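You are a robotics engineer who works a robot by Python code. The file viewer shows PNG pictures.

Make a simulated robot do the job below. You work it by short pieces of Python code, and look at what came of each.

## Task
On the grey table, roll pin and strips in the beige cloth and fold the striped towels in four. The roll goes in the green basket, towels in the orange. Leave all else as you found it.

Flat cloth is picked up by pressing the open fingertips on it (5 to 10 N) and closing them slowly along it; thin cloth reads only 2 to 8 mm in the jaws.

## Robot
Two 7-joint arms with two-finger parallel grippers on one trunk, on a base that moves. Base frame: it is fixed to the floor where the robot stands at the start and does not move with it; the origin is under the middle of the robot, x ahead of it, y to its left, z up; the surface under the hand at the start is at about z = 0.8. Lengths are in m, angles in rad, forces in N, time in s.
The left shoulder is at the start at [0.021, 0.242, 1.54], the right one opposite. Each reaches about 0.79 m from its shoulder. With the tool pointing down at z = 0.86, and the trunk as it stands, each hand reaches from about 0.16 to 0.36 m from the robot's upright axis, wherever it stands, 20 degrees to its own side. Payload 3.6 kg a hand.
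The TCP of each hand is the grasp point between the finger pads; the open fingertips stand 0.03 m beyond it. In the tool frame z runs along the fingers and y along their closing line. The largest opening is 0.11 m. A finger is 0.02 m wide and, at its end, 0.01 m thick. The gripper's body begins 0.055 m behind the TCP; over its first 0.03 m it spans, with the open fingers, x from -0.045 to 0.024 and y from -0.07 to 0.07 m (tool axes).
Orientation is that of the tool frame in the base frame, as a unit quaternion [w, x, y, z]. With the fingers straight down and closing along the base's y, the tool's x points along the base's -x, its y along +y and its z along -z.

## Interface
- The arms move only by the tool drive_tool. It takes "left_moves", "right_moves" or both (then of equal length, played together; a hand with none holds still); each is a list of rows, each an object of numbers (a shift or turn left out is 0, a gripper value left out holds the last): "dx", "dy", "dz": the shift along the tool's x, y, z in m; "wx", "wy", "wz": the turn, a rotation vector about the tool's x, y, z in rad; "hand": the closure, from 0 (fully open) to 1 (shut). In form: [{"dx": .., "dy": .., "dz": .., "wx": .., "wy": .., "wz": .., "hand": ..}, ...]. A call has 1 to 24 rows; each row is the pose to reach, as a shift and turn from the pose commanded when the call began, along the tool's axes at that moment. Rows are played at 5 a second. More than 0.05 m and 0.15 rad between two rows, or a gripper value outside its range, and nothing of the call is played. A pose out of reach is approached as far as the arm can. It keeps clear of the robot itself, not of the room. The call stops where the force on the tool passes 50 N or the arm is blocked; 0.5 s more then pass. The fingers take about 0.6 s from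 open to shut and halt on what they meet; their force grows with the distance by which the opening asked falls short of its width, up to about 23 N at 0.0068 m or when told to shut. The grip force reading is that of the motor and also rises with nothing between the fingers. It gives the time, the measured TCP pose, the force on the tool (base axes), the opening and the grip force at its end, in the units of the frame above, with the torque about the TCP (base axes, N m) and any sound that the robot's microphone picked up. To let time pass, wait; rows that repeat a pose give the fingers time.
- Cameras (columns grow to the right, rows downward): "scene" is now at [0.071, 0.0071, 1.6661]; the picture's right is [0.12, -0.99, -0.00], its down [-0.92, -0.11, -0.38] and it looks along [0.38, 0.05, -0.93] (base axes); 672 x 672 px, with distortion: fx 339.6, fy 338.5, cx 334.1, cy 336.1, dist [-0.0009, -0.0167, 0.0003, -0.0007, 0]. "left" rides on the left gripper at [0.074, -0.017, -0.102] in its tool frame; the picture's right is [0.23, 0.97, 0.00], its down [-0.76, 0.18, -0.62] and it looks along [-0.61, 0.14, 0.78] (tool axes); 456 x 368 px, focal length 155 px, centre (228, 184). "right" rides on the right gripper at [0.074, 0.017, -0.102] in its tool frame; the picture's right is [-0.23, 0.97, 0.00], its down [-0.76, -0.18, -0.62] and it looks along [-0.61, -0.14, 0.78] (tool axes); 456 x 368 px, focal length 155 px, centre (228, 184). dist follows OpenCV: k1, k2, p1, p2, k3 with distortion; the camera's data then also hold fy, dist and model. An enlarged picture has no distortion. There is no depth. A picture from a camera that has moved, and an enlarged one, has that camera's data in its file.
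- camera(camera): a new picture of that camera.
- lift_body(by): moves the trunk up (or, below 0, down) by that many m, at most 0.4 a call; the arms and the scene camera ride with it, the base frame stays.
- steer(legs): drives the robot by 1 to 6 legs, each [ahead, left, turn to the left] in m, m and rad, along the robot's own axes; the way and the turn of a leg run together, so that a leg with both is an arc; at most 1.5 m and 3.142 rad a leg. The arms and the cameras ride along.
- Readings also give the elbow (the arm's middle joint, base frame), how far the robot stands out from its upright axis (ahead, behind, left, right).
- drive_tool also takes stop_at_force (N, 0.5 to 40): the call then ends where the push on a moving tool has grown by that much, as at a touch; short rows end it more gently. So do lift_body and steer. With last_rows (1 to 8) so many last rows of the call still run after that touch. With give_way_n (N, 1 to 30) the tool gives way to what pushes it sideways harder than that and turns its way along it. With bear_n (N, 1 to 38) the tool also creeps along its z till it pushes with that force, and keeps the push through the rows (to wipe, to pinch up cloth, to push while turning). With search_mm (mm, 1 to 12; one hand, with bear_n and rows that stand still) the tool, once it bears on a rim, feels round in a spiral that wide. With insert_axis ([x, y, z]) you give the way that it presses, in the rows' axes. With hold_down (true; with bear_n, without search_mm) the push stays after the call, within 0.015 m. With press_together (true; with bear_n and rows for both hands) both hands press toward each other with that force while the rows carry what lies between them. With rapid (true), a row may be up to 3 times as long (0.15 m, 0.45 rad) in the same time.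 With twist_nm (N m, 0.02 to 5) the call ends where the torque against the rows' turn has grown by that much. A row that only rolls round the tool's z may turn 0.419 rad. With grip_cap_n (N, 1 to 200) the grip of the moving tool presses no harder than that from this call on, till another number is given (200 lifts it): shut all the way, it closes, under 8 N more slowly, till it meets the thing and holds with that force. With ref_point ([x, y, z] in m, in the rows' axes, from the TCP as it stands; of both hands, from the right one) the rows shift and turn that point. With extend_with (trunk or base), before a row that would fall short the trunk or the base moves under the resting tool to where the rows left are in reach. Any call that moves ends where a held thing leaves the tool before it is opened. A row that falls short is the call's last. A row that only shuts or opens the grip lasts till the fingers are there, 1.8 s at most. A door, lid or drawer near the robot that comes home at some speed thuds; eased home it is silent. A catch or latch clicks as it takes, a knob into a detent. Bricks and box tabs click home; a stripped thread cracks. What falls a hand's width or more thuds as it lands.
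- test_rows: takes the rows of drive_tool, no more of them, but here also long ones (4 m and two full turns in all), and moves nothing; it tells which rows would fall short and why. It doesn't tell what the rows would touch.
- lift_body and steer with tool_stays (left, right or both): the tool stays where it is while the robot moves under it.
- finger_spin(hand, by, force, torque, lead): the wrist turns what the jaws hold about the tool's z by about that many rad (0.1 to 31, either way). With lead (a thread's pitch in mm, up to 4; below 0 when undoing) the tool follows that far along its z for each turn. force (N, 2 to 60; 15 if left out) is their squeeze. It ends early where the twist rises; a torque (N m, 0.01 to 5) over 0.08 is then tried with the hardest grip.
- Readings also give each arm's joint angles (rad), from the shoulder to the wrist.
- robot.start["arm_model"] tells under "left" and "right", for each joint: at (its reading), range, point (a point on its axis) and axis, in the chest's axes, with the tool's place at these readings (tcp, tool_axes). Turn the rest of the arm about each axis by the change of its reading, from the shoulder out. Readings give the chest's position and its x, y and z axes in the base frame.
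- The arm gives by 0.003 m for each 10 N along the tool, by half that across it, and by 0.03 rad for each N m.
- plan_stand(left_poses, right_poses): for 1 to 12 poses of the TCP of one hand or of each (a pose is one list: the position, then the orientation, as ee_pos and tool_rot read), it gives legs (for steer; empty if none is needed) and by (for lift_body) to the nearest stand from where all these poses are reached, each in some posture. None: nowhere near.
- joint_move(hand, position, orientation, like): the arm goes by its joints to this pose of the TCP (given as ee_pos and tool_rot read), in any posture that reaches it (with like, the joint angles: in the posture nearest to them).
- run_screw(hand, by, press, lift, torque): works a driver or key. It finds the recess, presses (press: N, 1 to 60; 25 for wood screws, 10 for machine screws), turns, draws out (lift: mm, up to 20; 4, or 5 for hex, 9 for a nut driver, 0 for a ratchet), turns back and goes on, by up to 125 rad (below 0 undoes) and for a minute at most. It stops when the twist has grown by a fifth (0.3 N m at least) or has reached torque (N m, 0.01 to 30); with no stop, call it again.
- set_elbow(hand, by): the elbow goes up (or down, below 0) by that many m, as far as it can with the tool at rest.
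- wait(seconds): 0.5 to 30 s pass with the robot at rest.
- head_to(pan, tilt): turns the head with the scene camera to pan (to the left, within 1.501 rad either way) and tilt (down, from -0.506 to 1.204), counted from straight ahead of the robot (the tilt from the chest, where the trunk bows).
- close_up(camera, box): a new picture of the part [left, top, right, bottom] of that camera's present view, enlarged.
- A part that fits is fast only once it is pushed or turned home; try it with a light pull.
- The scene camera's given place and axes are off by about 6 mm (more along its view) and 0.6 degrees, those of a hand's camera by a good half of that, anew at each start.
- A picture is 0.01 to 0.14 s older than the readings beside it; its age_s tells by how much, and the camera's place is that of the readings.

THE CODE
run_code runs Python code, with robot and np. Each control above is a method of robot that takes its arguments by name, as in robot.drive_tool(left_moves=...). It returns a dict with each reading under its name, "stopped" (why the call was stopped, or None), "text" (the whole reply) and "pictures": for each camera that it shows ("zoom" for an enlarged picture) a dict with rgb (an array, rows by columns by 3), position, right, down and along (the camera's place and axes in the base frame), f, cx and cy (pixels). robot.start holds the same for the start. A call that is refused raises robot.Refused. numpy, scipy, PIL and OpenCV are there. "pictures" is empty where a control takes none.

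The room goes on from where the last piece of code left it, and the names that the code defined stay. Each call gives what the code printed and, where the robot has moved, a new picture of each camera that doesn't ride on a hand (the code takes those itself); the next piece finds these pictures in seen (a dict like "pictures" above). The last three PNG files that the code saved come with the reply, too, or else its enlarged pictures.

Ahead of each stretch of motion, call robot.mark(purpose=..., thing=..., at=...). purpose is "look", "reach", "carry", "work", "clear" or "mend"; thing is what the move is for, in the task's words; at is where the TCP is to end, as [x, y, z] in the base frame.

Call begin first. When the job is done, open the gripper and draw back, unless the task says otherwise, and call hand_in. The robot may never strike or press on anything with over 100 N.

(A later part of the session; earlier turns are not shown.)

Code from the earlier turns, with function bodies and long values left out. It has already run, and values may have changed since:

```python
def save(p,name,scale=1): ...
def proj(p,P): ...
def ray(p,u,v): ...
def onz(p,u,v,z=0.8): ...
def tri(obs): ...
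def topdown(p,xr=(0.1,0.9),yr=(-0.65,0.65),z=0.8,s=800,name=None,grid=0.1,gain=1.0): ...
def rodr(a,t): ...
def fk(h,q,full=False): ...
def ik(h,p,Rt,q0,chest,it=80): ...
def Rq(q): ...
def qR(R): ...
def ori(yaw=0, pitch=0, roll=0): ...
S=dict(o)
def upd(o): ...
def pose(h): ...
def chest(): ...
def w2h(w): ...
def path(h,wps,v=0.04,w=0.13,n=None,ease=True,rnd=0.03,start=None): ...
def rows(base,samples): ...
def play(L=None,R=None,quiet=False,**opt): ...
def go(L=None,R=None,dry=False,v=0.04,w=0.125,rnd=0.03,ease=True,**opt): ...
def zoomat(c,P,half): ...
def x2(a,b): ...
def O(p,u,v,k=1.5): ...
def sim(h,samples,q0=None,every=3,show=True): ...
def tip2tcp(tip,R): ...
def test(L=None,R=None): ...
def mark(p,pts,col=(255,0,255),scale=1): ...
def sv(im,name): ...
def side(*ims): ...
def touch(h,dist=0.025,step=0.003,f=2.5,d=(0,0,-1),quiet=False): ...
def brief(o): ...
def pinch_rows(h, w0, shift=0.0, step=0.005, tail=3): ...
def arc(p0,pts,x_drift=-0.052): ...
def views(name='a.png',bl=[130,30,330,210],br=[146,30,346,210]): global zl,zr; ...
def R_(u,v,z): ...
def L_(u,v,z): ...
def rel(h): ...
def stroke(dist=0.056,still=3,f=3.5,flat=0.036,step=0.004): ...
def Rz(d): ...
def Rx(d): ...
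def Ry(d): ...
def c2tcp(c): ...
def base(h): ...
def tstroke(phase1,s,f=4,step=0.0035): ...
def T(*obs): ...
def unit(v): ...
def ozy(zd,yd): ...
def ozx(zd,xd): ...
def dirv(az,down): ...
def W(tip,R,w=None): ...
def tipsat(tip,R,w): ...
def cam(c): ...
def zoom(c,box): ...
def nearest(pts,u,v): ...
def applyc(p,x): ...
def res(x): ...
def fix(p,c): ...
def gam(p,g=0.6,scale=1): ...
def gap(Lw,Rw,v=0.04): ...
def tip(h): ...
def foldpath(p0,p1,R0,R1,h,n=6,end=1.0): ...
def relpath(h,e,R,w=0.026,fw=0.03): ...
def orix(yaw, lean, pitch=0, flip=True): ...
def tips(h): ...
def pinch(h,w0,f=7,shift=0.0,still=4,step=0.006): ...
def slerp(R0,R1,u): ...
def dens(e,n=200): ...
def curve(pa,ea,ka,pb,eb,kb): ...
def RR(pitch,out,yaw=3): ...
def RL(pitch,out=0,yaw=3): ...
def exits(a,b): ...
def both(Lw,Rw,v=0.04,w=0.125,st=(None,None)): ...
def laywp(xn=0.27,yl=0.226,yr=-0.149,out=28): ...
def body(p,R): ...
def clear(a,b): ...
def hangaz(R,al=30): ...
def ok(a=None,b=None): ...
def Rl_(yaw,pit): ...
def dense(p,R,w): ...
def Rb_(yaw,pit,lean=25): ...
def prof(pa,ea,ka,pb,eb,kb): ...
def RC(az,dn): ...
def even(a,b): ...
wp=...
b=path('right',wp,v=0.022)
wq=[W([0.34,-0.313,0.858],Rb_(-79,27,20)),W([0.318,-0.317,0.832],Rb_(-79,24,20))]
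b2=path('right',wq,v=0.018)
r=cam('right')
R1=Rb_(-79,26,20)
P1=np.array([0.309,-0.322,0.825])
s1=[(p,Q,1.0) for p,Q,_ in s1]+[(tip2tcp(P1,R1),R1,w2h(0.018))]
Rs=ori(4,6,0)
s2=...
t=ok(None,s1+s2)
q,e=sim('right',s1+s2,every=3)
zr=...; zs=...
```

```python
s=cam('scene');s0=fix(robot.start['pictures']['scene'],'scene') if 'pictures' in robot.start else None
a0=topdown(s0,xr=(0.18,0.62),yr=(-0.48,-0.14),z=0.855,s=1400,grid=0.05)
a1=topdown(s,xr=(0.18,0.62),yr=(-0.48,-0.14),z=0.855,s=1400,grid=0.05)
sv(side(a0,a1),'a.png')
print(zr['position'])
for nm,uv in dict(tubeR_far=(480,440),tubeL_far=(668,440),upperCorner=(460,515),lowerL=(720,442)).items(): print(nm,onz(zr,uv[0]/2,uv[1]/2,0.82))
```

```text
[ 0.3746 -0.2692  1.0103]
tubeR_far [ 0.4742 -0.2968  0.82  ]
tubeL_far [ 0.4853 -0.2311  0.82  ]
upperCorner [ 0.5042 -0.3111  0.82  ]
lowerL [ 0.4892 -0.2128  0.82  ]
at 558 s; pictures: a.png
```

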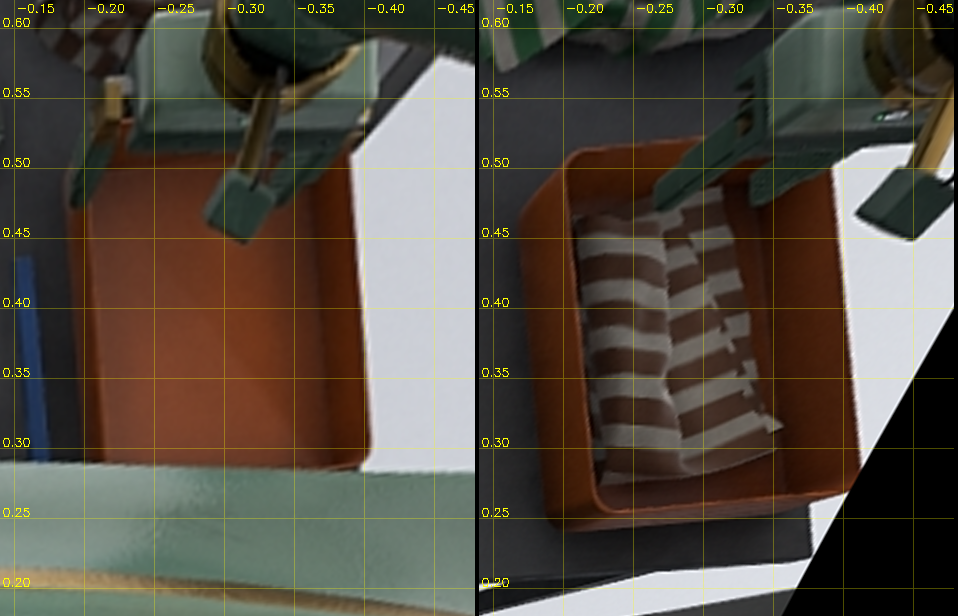

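```python
print('tube R far');T((zs,283,228,1),(zr,480,440,2))
print('tube L far');T((zs,146,222,1),(zr,668,438,2))
print('tube R b2');T((zs,312,279,1),(zr,461,364,2))
print('tube L b2');T((zs,168,276,1),(zr,663,355,2))
print('upper edge b2');T((zs,318,228,1),(zr,422,466,2))
print('upper edge b4');T((zs,368,283,1),(zr,372,395,2))
print('lower edge b2');T((zs,392,231,1),(zr,333,478,2))
print('lower edge b4');T((zs,432,292,1),(zr,277,393,2))
print('lower left b1');T((zs,135,218,1),(zr,720,442,2))
print('rim far-left inner',onz(zr,810/2,520/2,0.855),'far rim',onz(zr,600/2,588/2,0.855),onz(zr,440/2,620/2,0.855), 'far-right',onz(zr,250/2,625/2,0.855))
```

```text
tube R far
[ 0.4769 -0.2964  0.8212] [0.0029 0.0029]
tube L far
[ 0.4823 -0.2318  0.8231] [0.0004 0.0004]
tube R b2
[ 0.4468 -0.2957  0.8271] [0.0023 0.0023]
tube L b2
[ 0.4538 -0.2335  0.8216] [0.0004 0.0004]
upper edge b2
[ 0.4869 -0.3224  0.81  ] [0.0005 0.0005]
upper edge b4
[ 0.4543 -0.3303  0.815 ] [0.0001 0.0001]
lower edge b2
[ 0.4862 -0.3581  0.8095] [0.0002 0.0002]
lower edge b4
[ 0.4521 -0.3642  0.8087] [0.0015 0.0015]
lower left b1
[ 0.4767 -0.2183  0.8375] [0.0016 0.0016]
rim far-left inner [ 0.5015 -0.1921  0.855 ] far rim [ 0.5197 -0.2614  0.855 ] [ 0.5256 -0.3217  0.855 ] far-right [ 0.5158 -0.3924  0.855 ]
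at 558 s; pictures: none, as the robot has not moved
```

```python
Rs=ori(3,3,0);Ps=np.array([0.467,-0.2825,0.83])
o=go(R=[W(Ps,Rs,0.053)],v=0.022,quiet=True)
o=touch('right',0.026,0.003,2.0);print(tip('right'))
zr=zoomat('right',[0.46,-0.30,0.815],100);sv(gam(zr,0.8,2),'a.png')
```

```text
t=560.7 stop=stopped in row 8 (right hand): the force on the tool changed by as much as was asked; the commanded pose now lies on the row's line, as far along as the tool got
 l p=[0.5672, 0.1855, 1.3125] F=[0.1, 0.1, 0.0] w=0.0019 gf=23.1 q=[2.58, 0.22, -2.43, 1.71, 0.82, -0.17, 0.17] el=[0.22, 0.46, 1.5]
 r p=[0.4651, -0.283, 0.8415] F=[-0.4, 0.0, 1.0] w=0.0497 gf=0.1 q=[0.71, 1.04, -0.95, 1.35, 1.58, -1.42, 0.66] el=[0.19, -0.34, 1.13]
 !! stops so far: 1
 !! stopped in row 8 (right hand): the force on the tool changed by as much as was asked; the commanded pose now lies on the row's line, as far along as the tool got
[ 0.4667 -0.2831  0.8115]
at 561 s; pictures: scene, a.png
```

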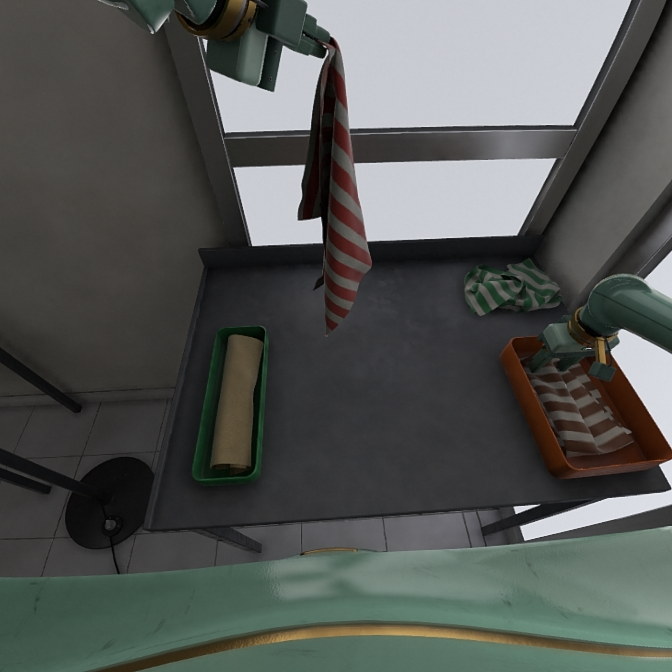

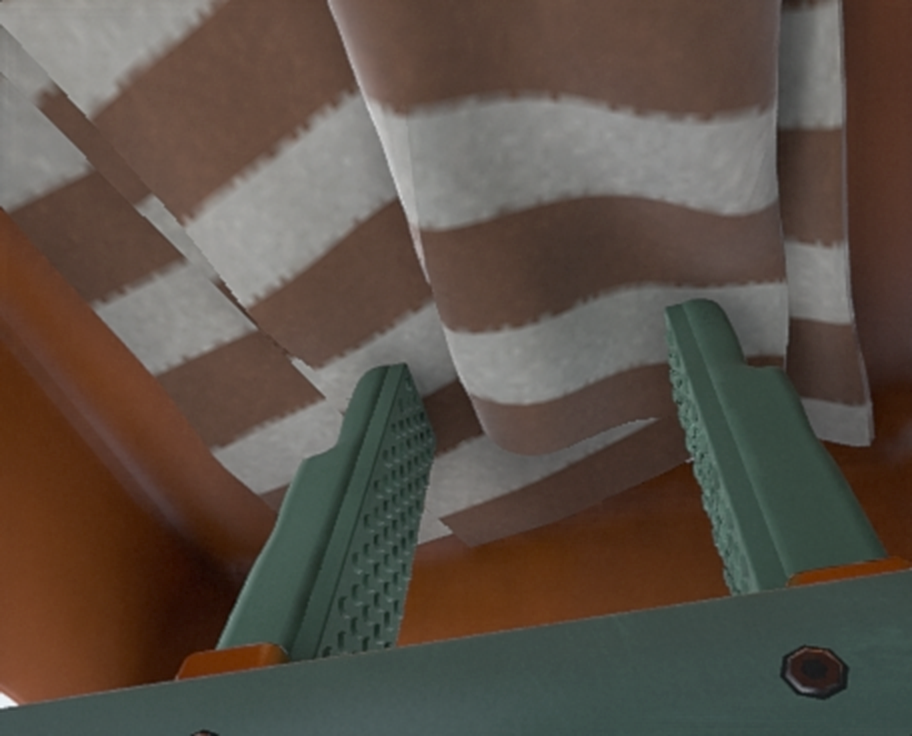

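```python
for uv,z in [((470,545),0.812),((600,498),0.812),((690,460),0.812),((785,365),0.82),((655,418),0.815),((540,455),0.825),((490,435),0.825),((440,520),0.812),((870,445),0.815)]:
    print(uv,onz(zr,uv[0]/2,uv[1]/2,z))
print(np.round(tips('right'),3))
z2=zoomat('right',[0.487,-0.275,0.815],50);sv(gam(z2,0.65,2),'a.png')
zs=zoomat('scene',[0.47,-0.28,0.82],40);sv(gam(zs,0.7,1),'b.png')
```

```text
(470, 545) [ 0.514  -0.3102  0.812 ]
(600, 498) [ 0.5037 -0.275   0.812 ]
(690, 460) [ 0.4956 -0.2528  0.812 ]
(785, 365) [ 0.468  -0.2347  0.82  ]
(655, 418) [ 0.4799 -0.2604  0.815 ]
(540, 455) [ 0.4778 -0.2856  0.825 ]
(490, 435) [ 0.4708 -0.2947  0.825 ]
(440, 520) [ 0.504  -0.3155  0.812 ]
(870, 445) [ 0.4959 -0.2132  0.815 ]
[[ 0.478 -0.307  0.812]
 [ 0.475 -0.258  0.812]
 [ 0.458 -0.309  0.811]
 [ 0.455 -0.259  0.811]]
at 561 s; pictures: a.png, b.png
```

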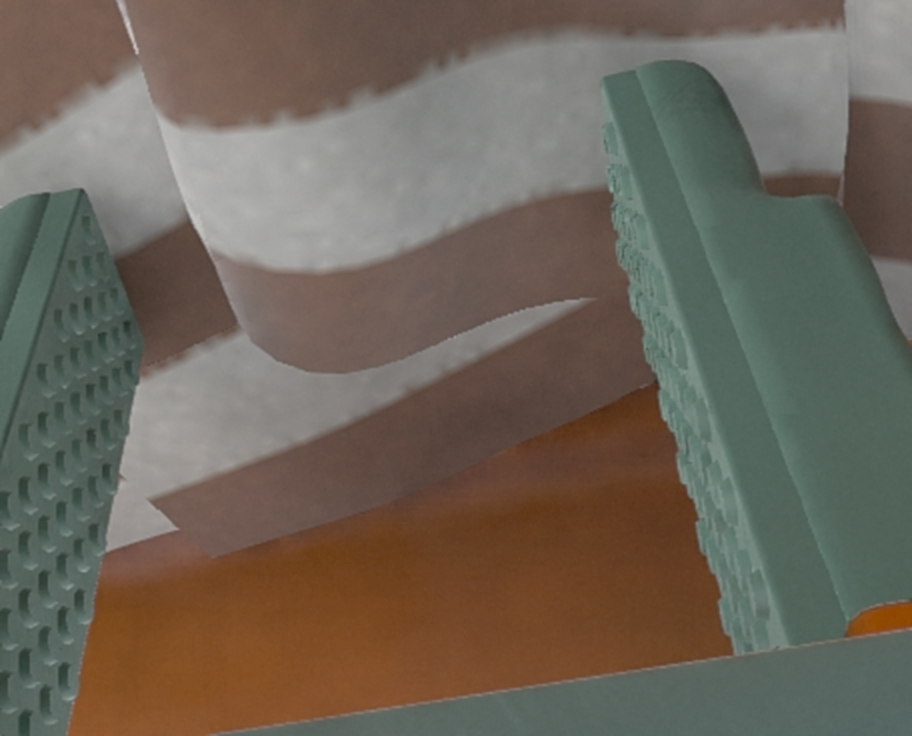

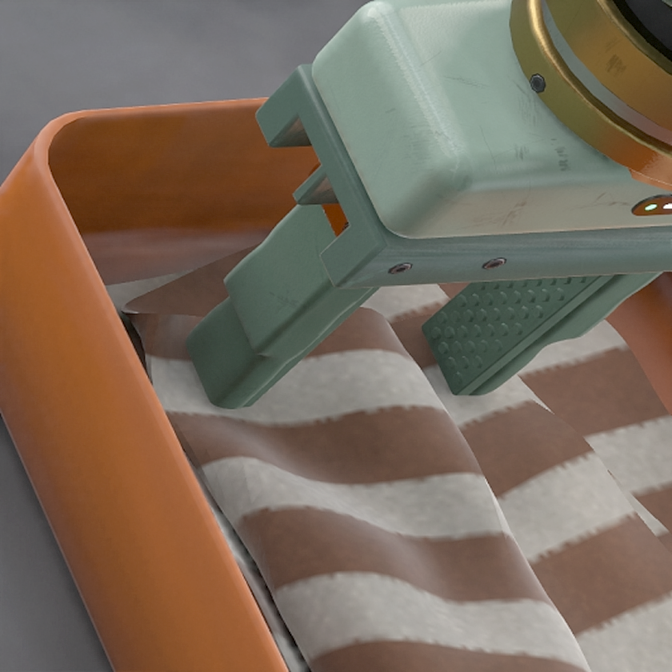

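```python
P=tip('right');R0_=pose('right')[1];Rs2=ori(3,3,1.5)
print([np.round(t,4) for t in tipsat(P,Rs2,0.05)])
yd=Rs2[:,1]*np.sign(-Rs2[1,1])   # toward -y
ax=(R0_.T@np.array([0,0,-1.])).tolist()
sm=[W(P,Rs2,0.05)]*2
for w in np.linspace(0.05,0.072,6)[1:]:
    d=yd*(w-0.05)/2;d[2]=0
    sm.append(W(P+d,Rs2,w))
sm+=[sm[-1]]
o=play(R=sm,bear_n=3,insert_axis=ax)
zr=zoomat('right',[0.46,-0.30,0.815],100);sv(gam(zr,0.8,2),'a.png')
zs=zoomat('scene',[0.44,-0.29,0.82],55);sv(gam(zs,0.7,1),'b.png')
```

```text
[array([ 0.478 , -0.3076,  0.8115]), array([ 0.4754, -0.2577,  0.8127]), array([ 0.4581, -0.3086,  0.8104]), array([ 0.4554, -0.2587,  0.8116])]
t=562.6 stop=None
 l p=[0.5671, 0.1856, 1.3126] F=[0.0, -0.2, 0.3] w=0.0019 gf=22.9 q=[2.58, 0.22, -2.43, 1.71, 0.82, -0.17, 0.17] el=[0.22, 0.46, 1.5]
 r p=[0.4663, -0.2941, 0.8413] F=[-1.3, 1.0, 4.3] w=0.0718 gf=0.1 q=[0.71, 1.04, -0.94, 1.3, 1.62, -1.41, 0.59] el=[0.19, -0.34, 1.13]
 !! stops so far: 1
at 563 s; pictures: scene, a.png, b.png
```

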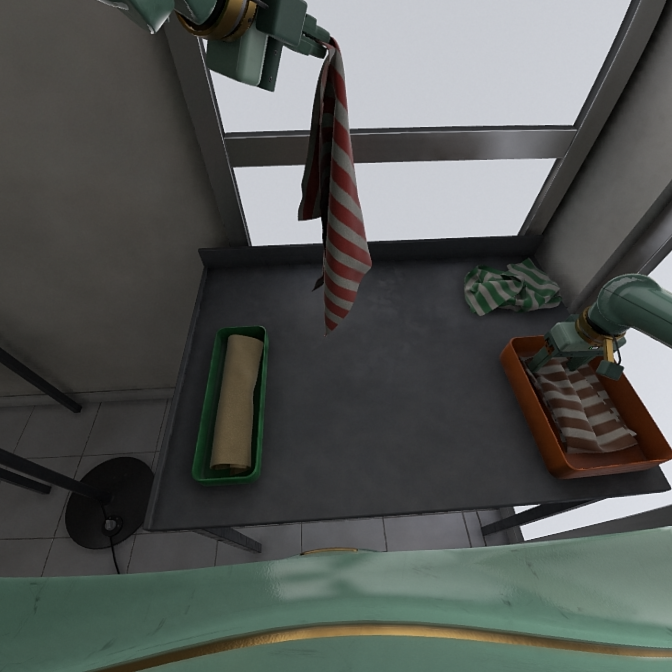

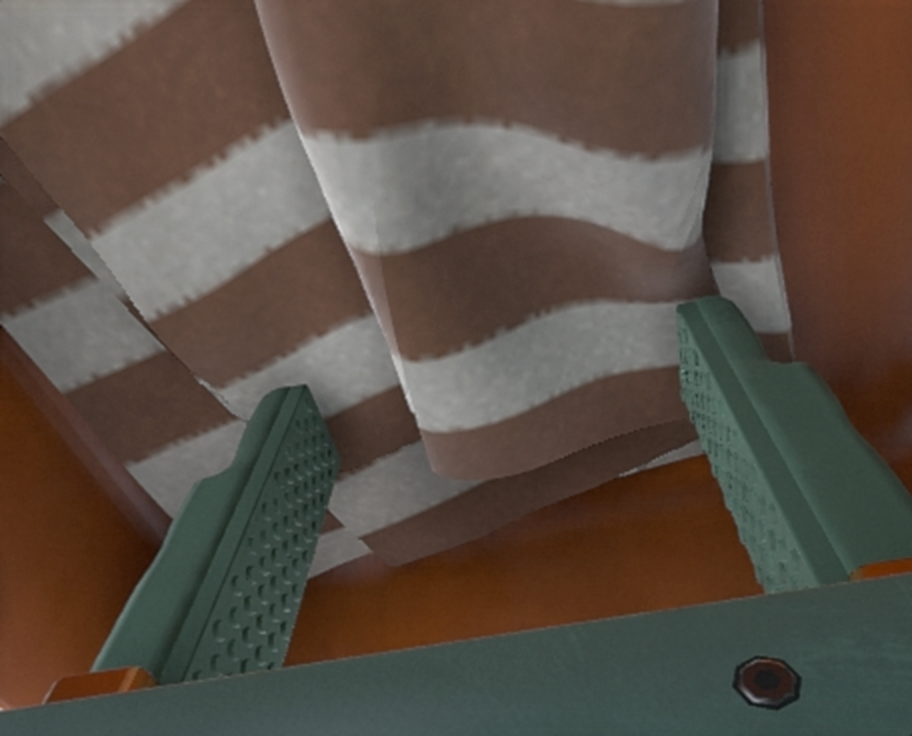

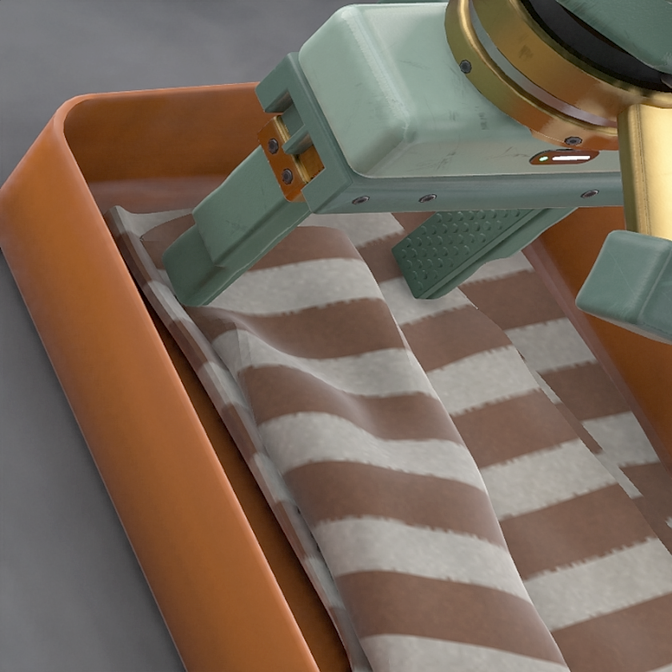

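```python
z2=zoomat('right',[0.455,-0.355,0.813],45);sv(gam(z2,0.65,2),'a.png')
zs=zoomat('scene',[0.45,-0.35,0.815],30);sv(gam(zs,0.7,1),'b.png')
zs2=zoomat('scene',[0.36,-0.35,0.815],40);sv(gam(zs2,0.7,1),'c.png')
```

```text
at 563 s; pictures: a.png, b.png, c.png
```

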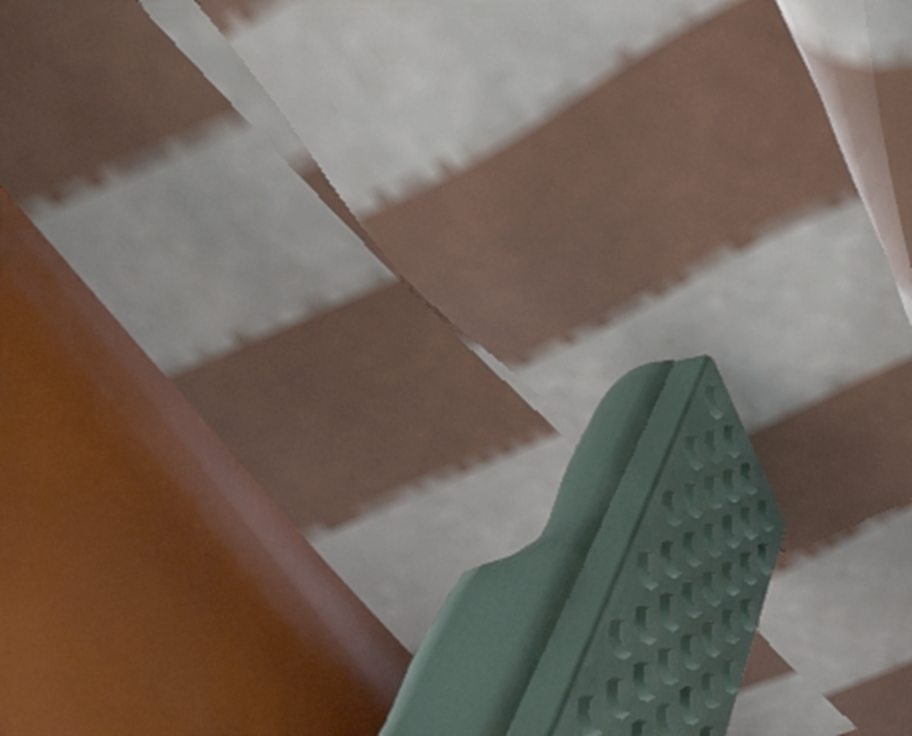

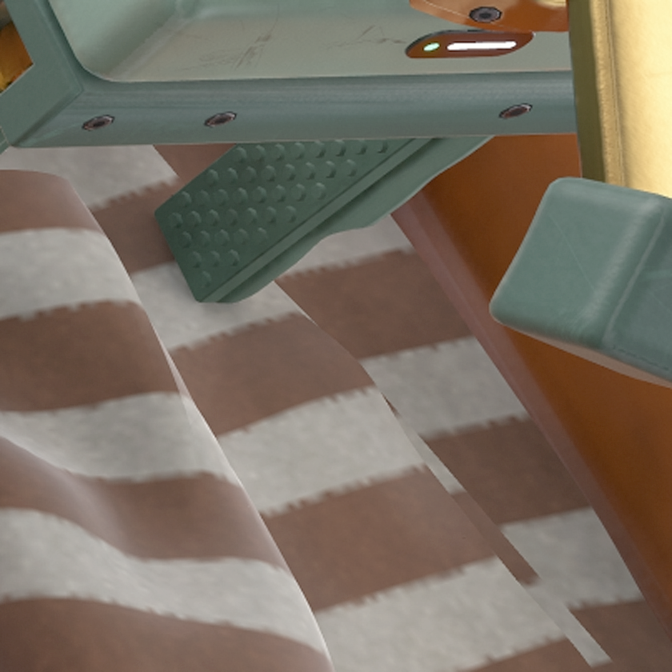

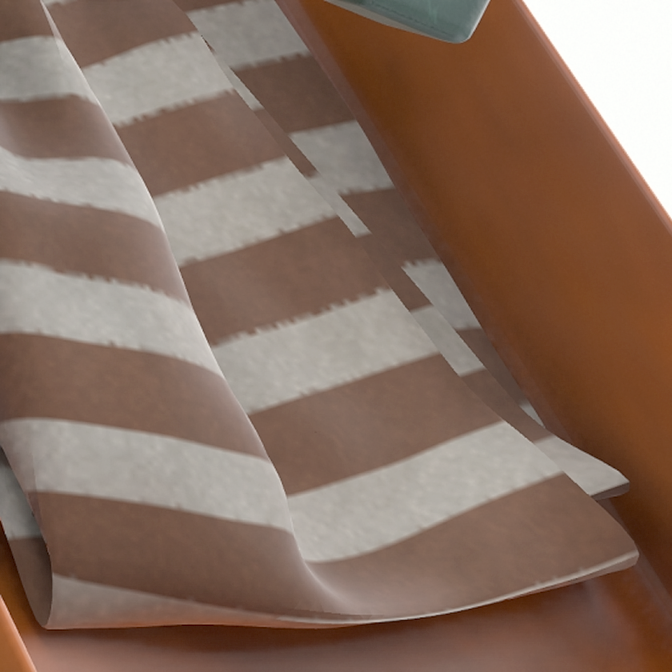

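```python
P=tip('right');R_=pose('right')[1];Rs=ori(3,2,0)
sm=[W(P+[0,0.005*i,-0.0005],R_,0.072) for i in (1,2,3)]
s2=path('right',[W(P+[0,0.016,0.022],Rs,0.072),W([0.480,-0.315,0.845],Rs,0.034)],v=0.016,rnd=0.005,start=sm[-1])
o=play(R=sm+[sm[-1]]+s2)
zr=zoomat('right',[0.48,-0.32,0.813],70);sv(gam(zr,0.7,2),'a.png')
zs=zoomat('scene',[0.45,-0.30,0.82],55);sv(gam(zs,0.7,1),'b.png')
```

```text
t=564.9 stop=None
 l p=[0.5673, 0.1854, 1.3125] F=[0.0, 0.0, 0.5] w=0.0019 gf=22.8 q=[2.58, 0.22, -2.43, 1.71, 0.82, -0.17, 0.17] el=[0.22, 0.46, 1.5]
 r p=[0.4784, -0.3157, 0.8736] F=[-0.7, -0.2, -0.2] w=0.0343 gf=0.1 q=[0.78, 1.06, -0.92, 1.27, 1.67, -1.52, 0.58] el=[0.19, -0.34, 1.15]
 !! stops so far: 1
at 565 s; pictures: scene, a.png, b.png
```

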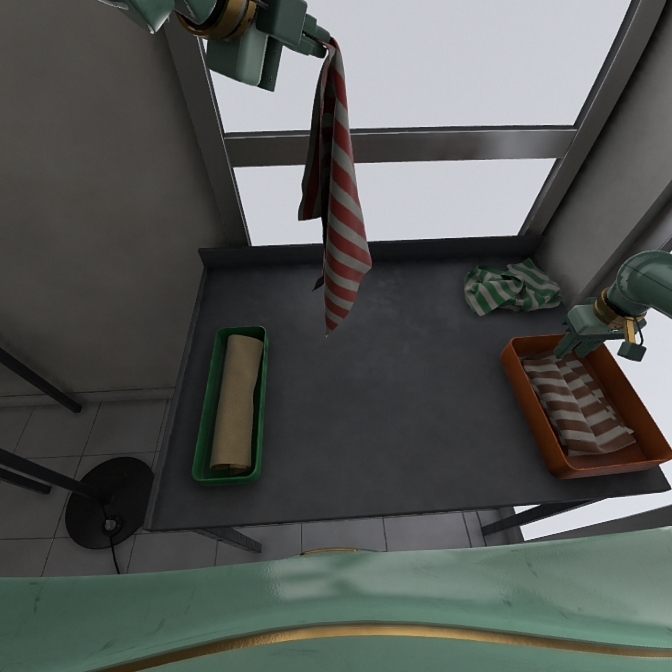

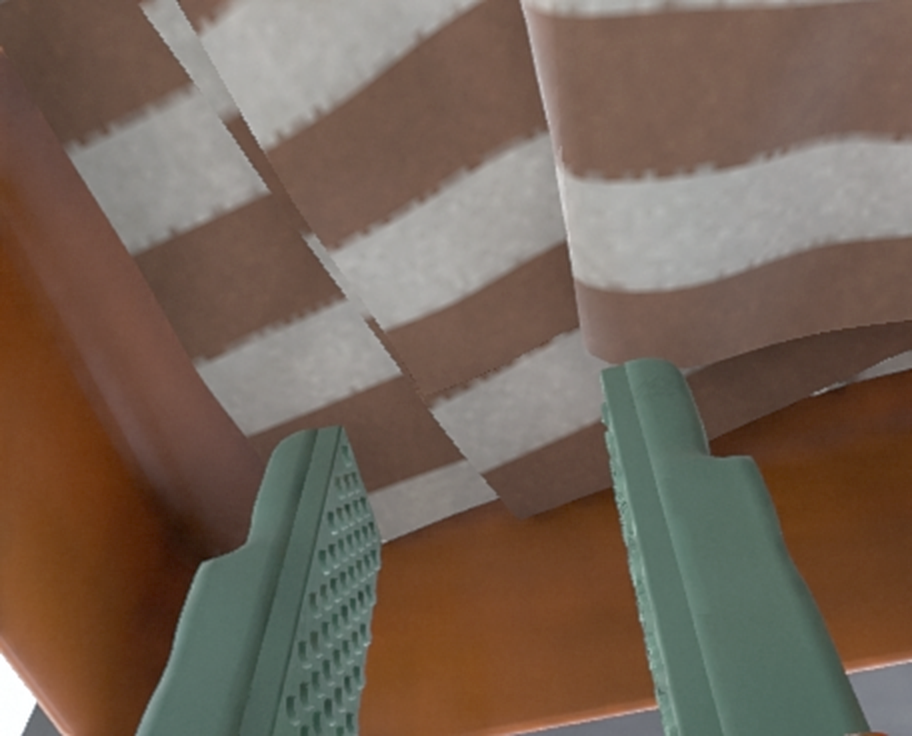

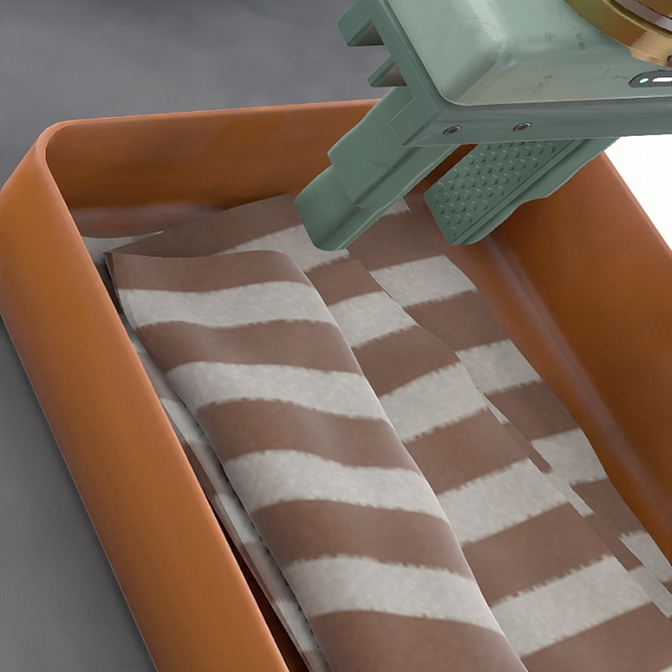

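```python
for uv in [(527,518),(482,474),(432,405),(385,332),(330,250),(590,355),(465,460),(383,543)]: print(uv,onz(zr,uv[0]/2,uv[1]/2,0.813))
print('corner');T((zs,293,194,1),(zr,527,518,2))
print('b3');T((zs,385,290,1),(zr,385,332,2));print('b4');T((zs,417,325,1),(zr,330,250,2));print('b5');T((zs,458,362,1),(zr,265,150,2))
print('lower b2');T((zs,442,254,1),(zr,246,436,2));print('lower b3');T((zs,473,291,1),(zr,195,365,2));print('lower b4');T((zs,510,339,1),(zr,130,256,2))
print('far rim',onz(zr,850/2,670/2,0.855),onz(zr,600/2,722/2,0.855))
```

```text
(527, 518) [ 0.5132 -0.3124  0.813 ]
(482, 474) [ 0.5018 -0.3192  0.813 ]
(432, 405) [ 0.4862 -0.3255  0.813 ]
(385, 332) [ 0.4714 -0.3305  0.813 ]
(330, 250) [ 0.4564 -0.3359  0.813 ]
(590, 355) [ 0.4817 -0.2969  0.813 ]
(465, 460) [ 0.4983 -0.3218  0.813 ]
(383, 543) [ 0.5139 -0.3411  0.813 ]
corner
[ 0.5106 -0.3122  0.8152] [0.0008 0.0008]
b3
[ 0.4714 -0.3304  0.8133] [0.0001 0.0001]
b4
[ 0.4568 -0.3356  0.8138] [0.0006 0.0006]
b5
[ 0.4397 -0.3398  0.8187] [0.0009 0.0009]
lower b2
[ 0.4901 -0.3621  0.8065] [0.0004 0.0004]
lower b3
[ 0.4744 -0.366   0.8074] [0.0005 0.0005]
lower b4
[ 0.4532 -0.3681  0.8107] [0.0009 0.0009]
far rim [ 0.5233 -0.2628  0.855 ] [ 0.5279 -0.3039  0.855 ]
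at 565 s; pictures: none, as the robot has not moved
```

```python
Rs=ori(18,1,0);Ps=np.array([0.4865,-0.3205,0.824])
o=go(R=[W(Ps,Rs,0.029)],v=0.012,quiet=True)
o=touch('right',0.018,0.002,1.8);print(tip('right'),np.round(tips('right'),4))
zr=zoomat('right',[0.485,-0.32,0.813],50);sv(gam(zr,0.7,2),'a.png')
zs=zoomat('scene',[0.48,-0.32,0.815],28);sv(gam(zs,0.7,1),'b.png')
```

```text
t=568.6 stop=stopped in row 9 (right hand): the force on the tool changed by as much as was asked; the commanded pose now lies on the row's line, as far along as the tool got
 l p=[0.5672, 0.1855, 1.3125] F=[0.3, -0.2, 0.1] w=0.0019 gf=23.1 q=[2.58, 0.22, -2.43, 1.71, 0.82, -0.17, 0.17] el=[0.22, 0.46, 1.5]
 r p=[0.4863, -0.3207, 0.8412] F=[-0.7, -0.3, 0.7] w=0.0284 gf=0.1 q=[0.78, 0.96, -0.91, 1.1, 1.64, -1.48, 0.21] el=[0.21, -0.32, 1.13]
 !! stops so far: 1
 !! stopped in row 9 (right hand): the force on the tool changed by as much as was asked; the commanded pose now lies on the row's line, as far along as the tool got
[ 0.4868 -0.3206  0.8112] [[ 0.5008 -0.3309  0.8114]
 [ 0.4919 -0.3039  0.8114]
 [ 0.4818 -0.3372  0.811 ]
 [ 0.4729 -0.3102  0.811 ]]
at 569 s; pictures: scene, a.png, b.png
```

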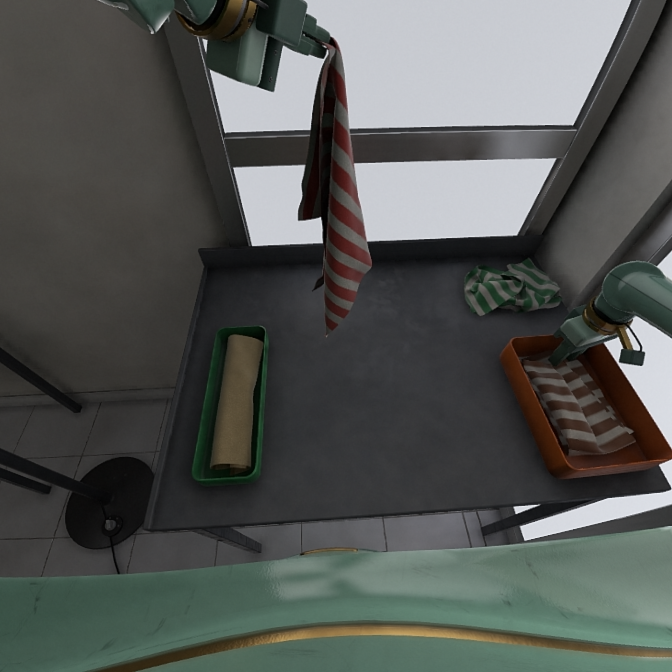

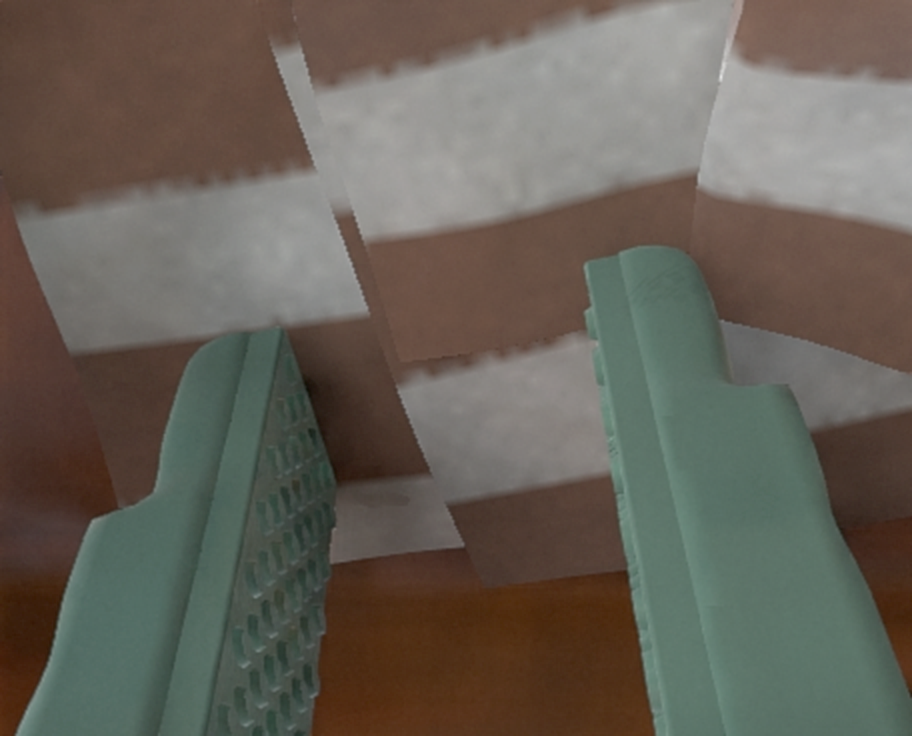

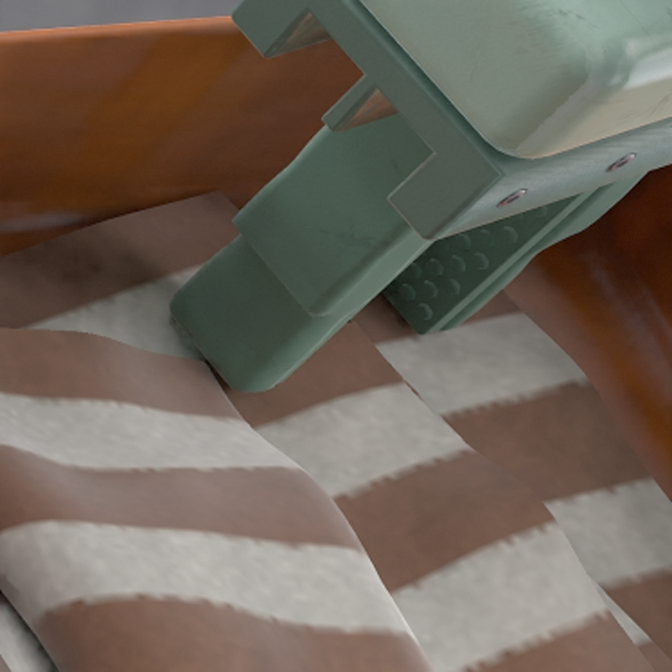

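```python
P=tip('right')+[0,0,-0.0007];R_=Rs;yd=R_[:,1];print(yd)
sm=[W(P,R_,0.0284)]
for w in (0.024,0.020,0.016,0.0125):
    sm.append(W(P+yd*(0.0284-w)/2,R_,w))
sm+=[sm[-1]]
o=play(R=sm)
zr=zoomat('right',[0.485,-0.315,0.813],50);sv(gam(zr,0.7,2),'a.png')
zs=zoomat('scene',[0.48,-0.32,0.815],28);sv(gam(zs,0.7,1),'b.png')
```

```text
[-0.309   0.9511 -0.0054]
t=570.0 stop=None
 l p=[0.5673, 0.1854, 1.3125] F=[0.2, -0.2, 0.2] w=0.0019 gf=23.0 q=[2.58, 0.22, -2.43, 1.71, 0.82, -0.17, 0.17] el=[0.22, 0.46, 1.5]
 r p=[0.4837, -0.3127, 0.8405] F=[-0.2, -0.6, 1.6] w=0.0124 gf=0.1 q=[0.77, 0.96, -0.92, 1.14, 1.62, -1.49, 0.26] el=[0.21, -0.32, 1.13]
 !! stops so far: 1
at 570 s; pictures: scene, a.png, b.png
```

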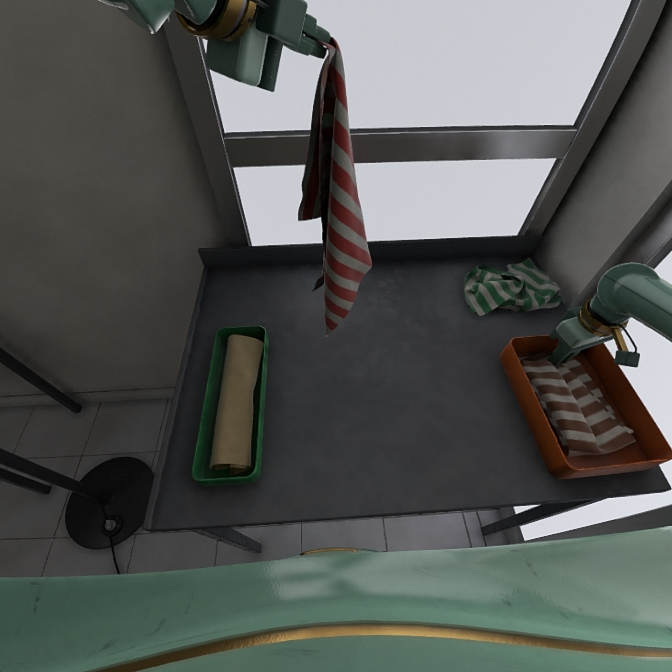

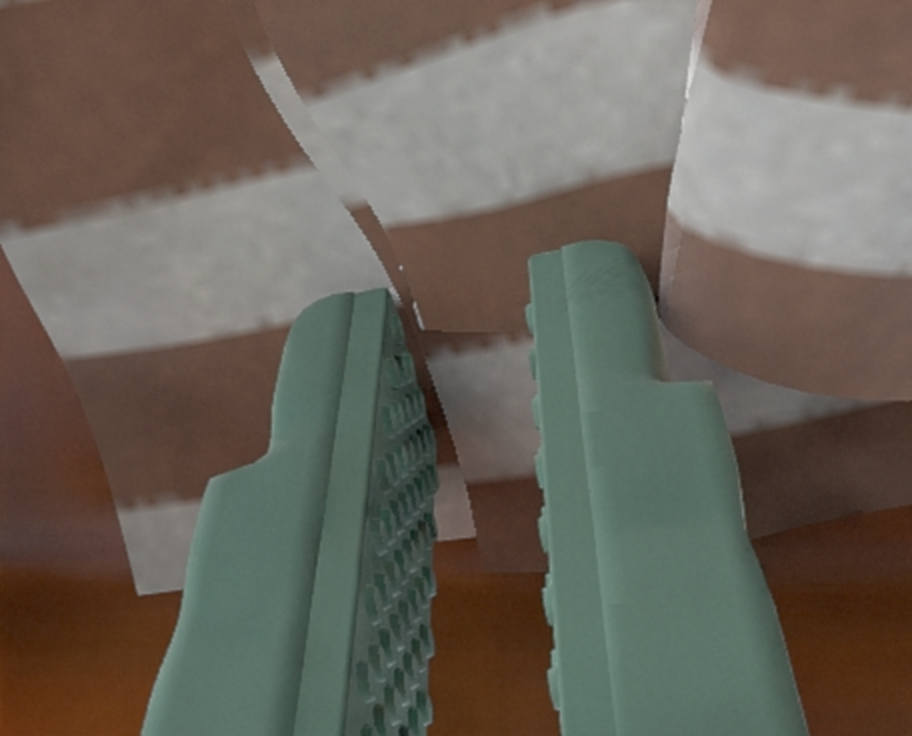

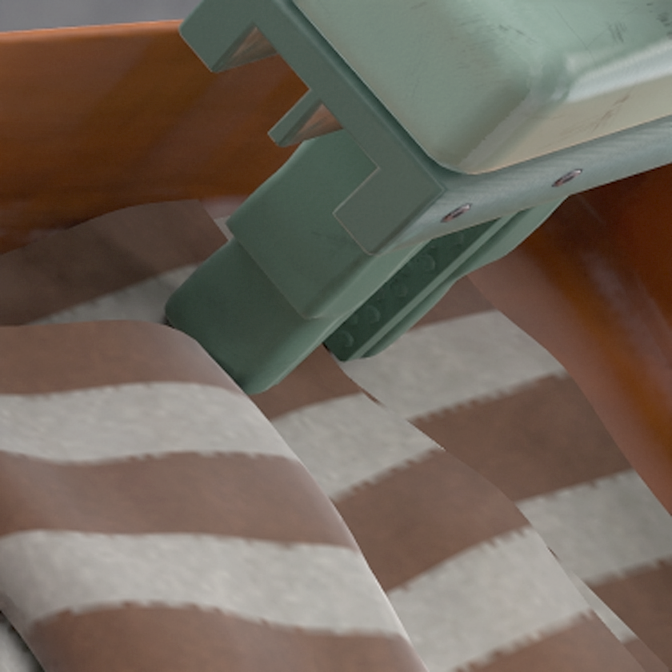

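```python
P2=P+yd*(0.0284-0.003)/2
o=play(R=[(tip2tcp(P2,R_),R_,1.0)]*4,grip_cap_n=200,quiet=True)
print(S['right_grip_width'],S['right_finger_force'])
b=path('right',[W(P2+[-0.003,0,0.03],R_)],v=0.012)
o=play(R=[(p,Q,1.0) for p,Q,_ in b])
zr=zoomat('right',[0.485,-0.315,0.83],75);sv(gam(zr,0.7,2),'a.png')
zs=zoomat('scene',[0.46,-0.31,0.82],45);sv(gam(zs,0.7,1),'b.png')
```

```text
0.0011 23.0
t=571.9 stop=None
 l p=[0.5673, 0.1854, 1.3125] F=[0.2, -0.1, 0.2] w=0.0019 gf=22.8 q=[2.58, 0.22, -2.43, 1.71, 0.82, -0.17, 0.17] el=[0.22, 0.46, 1.5]
 r p=[0.4782, -0.3086, 0.8698] F=[-0.6, -0.2, -0.3] w=0.0011 gf=23.2 q=[0.77, 1.04, -0.92, 1.27, 1.66, -1.54, 0.34] el=[0.2, -0.34, 1.14]
 !! stops so far: 1
at 572 s; pictures: scene, a.png, b.png
```

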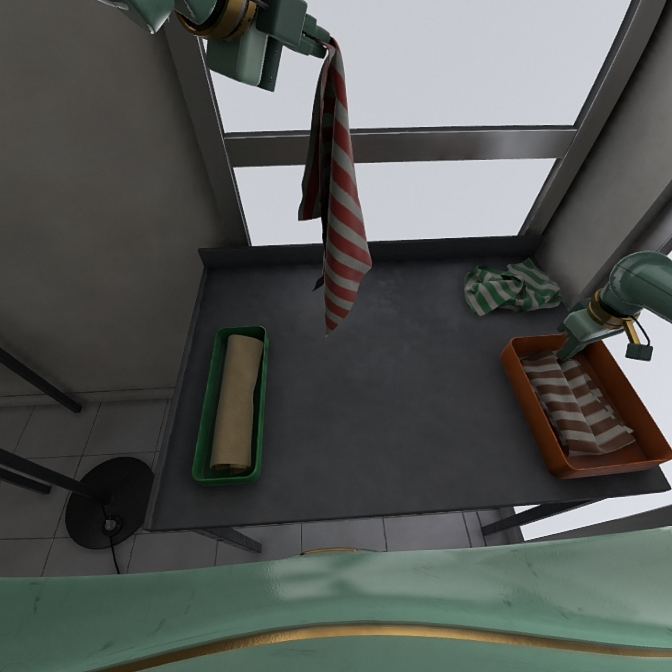

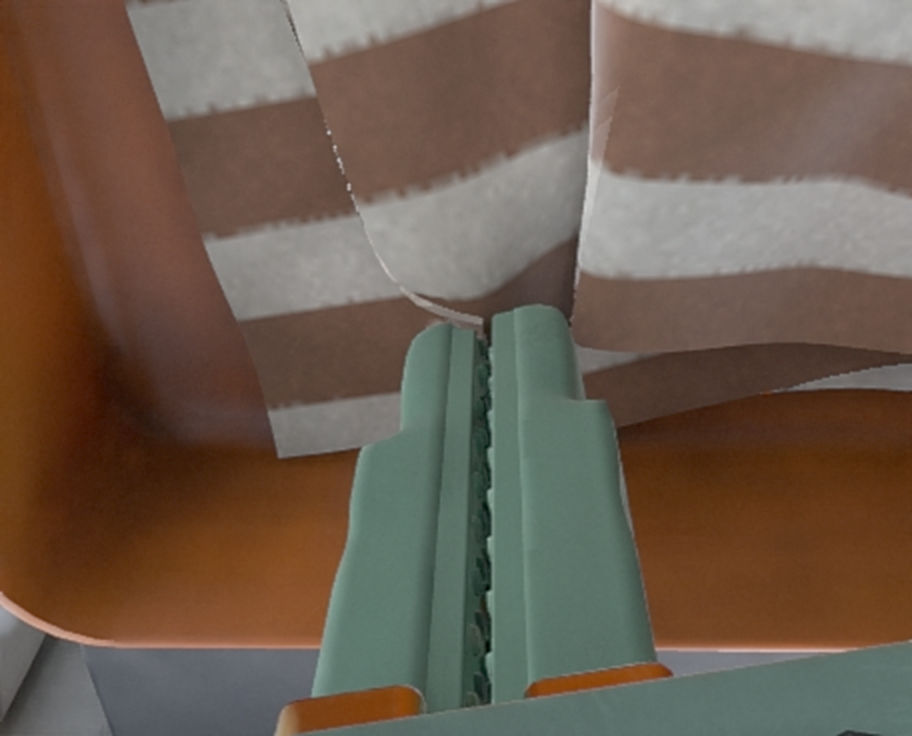

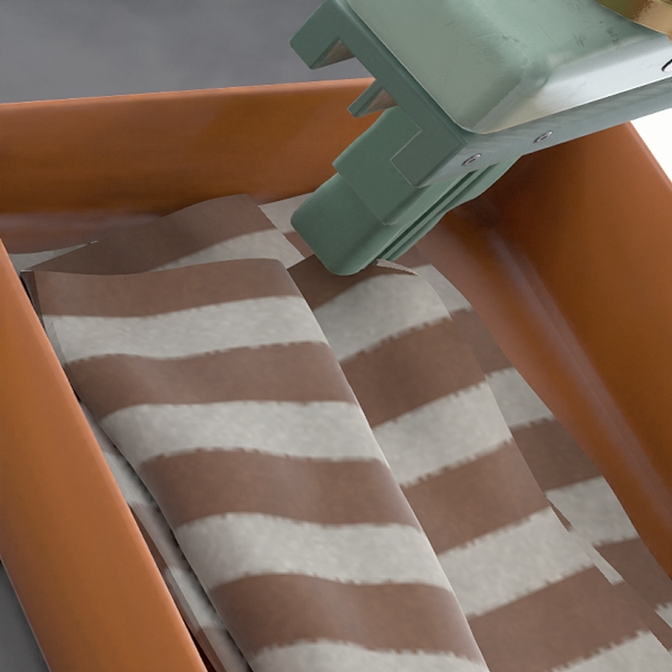

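```python
wp=[W([0.45,-0.29,0.93],ori(14,12,0)),W([0.47,-0.26,1.08],RC(4,55)),W([0.55,-0.24,1.25],RC(0,35)),W([0.63,-0.20,1.355],RC(3,26)),W([0.715,-0.07,1.34],RC(8,26))]
b=path('right',wp,v=0.032);t=ok(None,b);print(t,len(b));q,e=sim('right',b,every=4)
wq=[W([0.725,-0.04,1.20],RC(8,28)),W([0.695,-0.03,1.08],RC(8,34)),W([0.72,-0.04,0.98],RC(8,36)),W([0.69,-0.06,0.89],RC(10,40)),W([0.635,-0.085,0.828],RC(12,48))]
b2=path('right',wq,v=0.033,start=b[-1]);t2=ok(None,b+b2);print(t2);q,e=sim('right',b2,q,every=4)
print('lowest',min(body(p,R)[:,2].min() for p,R,_ in b2))
if 'every row' in t:
    robot.mark(purpose="mend",thing="brown striped towel",at=[0.615,-0.089,0.85])
    o=play(R=[(p,Q,1.0) for p,Q,_ in b])
```

```text
every row is in reach 26
r 0 [ 0.473 -0.306  0.884] el [ 0.19 -0.35  1.15] q [ 0.75  1.09 -0.91  1.36  1.67 -1.53  0.39] err 0.0000
r 4 [ 0.446 -0.285  0.985] el [ 0.13 -0.39  1.22] q [ 0.69  1.42 -0.83  1.86  1.64 -1.35  0.67] err 0.0000
r 8 [ 0.456 -0.262  1.103] el [ 0.09 -0.4   1.28] q [ 0.75  1.64 -0.73  2.12  1.55 -1.13  0.92] err 0.0000
r 12 [ 0.502 -0.247  1.214] el [ 0.12 -0.39  1.26] q [ 0.92  1.48 -0.55  2.08  1.55 -1.37  1.05] err 0.0000
r 16 [ 0.562 -0.222  1.315] el [ 0.21 -0.35  1.23] q [ 1.22  1.13 -0.52  1.89  1.49 -1.66  1.04] err 0.0000
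r 20 [ 0.631 -0.159  1.363] el [ 0.29 -0.29  1.24] q [ 1.43  0.81 -0.59  1.64  1.33 -1.68  0.95] err 0.0000
r 24 [ 0.682 -0.083  1.354] el [ 0.33 -0.23  1.25] q [ 1.49  0.59 -0.68  1.44  1.18 -1.58  0.9 ] err 0.0000
r 25 [ 0.688 -0.074  1.353] el [ 0.34 -0.22  1.25] q [ 1.5   0.56 -0.69  1.41  1.16 -1.57  0.89] err 0.0002
every row is in reach
r 0 [ 0.69  -0.07   1.337] el [ 0.34 -0.22  1.24] q [ 1.46  0.57 -0.69  1.43  1.14 -1.55  0.9 ] err 0.0000
r 4 [ 0.697 -0.046  1.219] el [ 0.32 -0.22  1.18] q [ 1.24  0.57 -0.75  1.5   0.94 -1.36  0.95] err 0.0000
r 8 [ 0.674 -0.035  1.096] el [ 0.3  -0.23  1.13] q [ 1.04  0.58 -0.81  1.55  0.82 -1.27  1.01] err 0.0000
r 12 [ 0.688 -0.049  0.975] el [ 0.28 -0.21  1.1 ] q [ 0.93  0.53 -0.89  1.28  0.67 -0.93  0.87] err 0.0000
r 16 [ 0.636 -0.079  0.873] el [ 0.25 -0.23  1.07] q [ 0.79  0.61 -0.95  1.25  0.72 -0.8   0.78] err 0.0000
r 18 [ 0.615 -0.089  0.85 ] el [ 0.24 -0.24  1.07] q [ 0.76  0.64 -0.97  1.27  0.76 -0.79  0.76] err 0.0001
lowest 0.8213086939364114
t=578.4 stop=None
 l p=[0.5674, 0.1854, 1.3124] F=[0.4, 0.0, 0.2] w=0.0019 gf=22.8 q=[2.58, 0.22, -2.43, 1.71, 0.83, -0.17, 0.17] el=[0.22, 0.46, 1.5]
 r p=[0.6883, -0.0735, 1.3541] F=[-2.0, -1.2, 0.7] w=0.0011 gf=23.0 q=[1.51, 0.57, -0.7, 1.41, 1.17, -1.56, 0.9] el=[0.34, -0.22, 1.25]
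 !! stops so far: 1
at 578 s; pictures: scene
```

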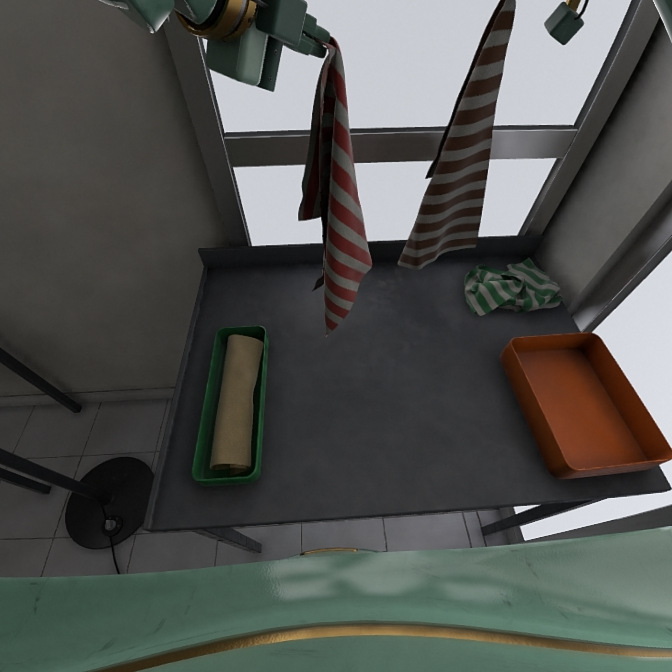

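```python
b2=path('right',wq,v=0.033)
pe,Re,_=b2[-1];te=pe+0.03*Re[:,2]
s3=[(p,Q,1.0) for p,Q,_ in b2]+[(pe,Re,w2h(0.02))]
s4=path('right',[W(te-0.035*Re[:,2],Re,0.03),W([0.54,-0.07,0.95],RC(35,22),0.04)],v=0.035,rnd=0.012,start=s3[-1])
t=ok(None,s3+s4);print(t)
if 'every row' in t:
    o=play(R=s3,quiet=True)
    robot.mark(purpose="mend",thing="red striped towel",at=[0.56,0.1,0.93])
    o=play(R=s4)
    r=cam('right');sv(gam(r,0.75,2),'a.png')
    zs=zoomat('scene',[0.60,0.15,0.97],85);sv(gam(zs,0.7,1),'b.png')
```

```text
every row is in reach
t=587.8 stop=None
 l p=[0.5674, 0.1854, 1.3125] F=[0.5, 0.1, 0.1] w=0.0019 gf=23.2 q=[2.58, 0.22, -2.43, 1.71, 0.82, -0.17, 0.17] el=[0.22, 0.46, 1.5]
 r p=[0.5172, -0.0862, 0.9612] F=[-2.2, -2.1, 0.5] w=0.0389 gf=0.0 q=[0.43, 1.08, -0.83, 1.85, 0.45, -0.18, 0.66] el=[0.15, -0.35, 1.12]
 !! stops so far: 1
at 588 s; pictures: scene, a.png, b.png
```

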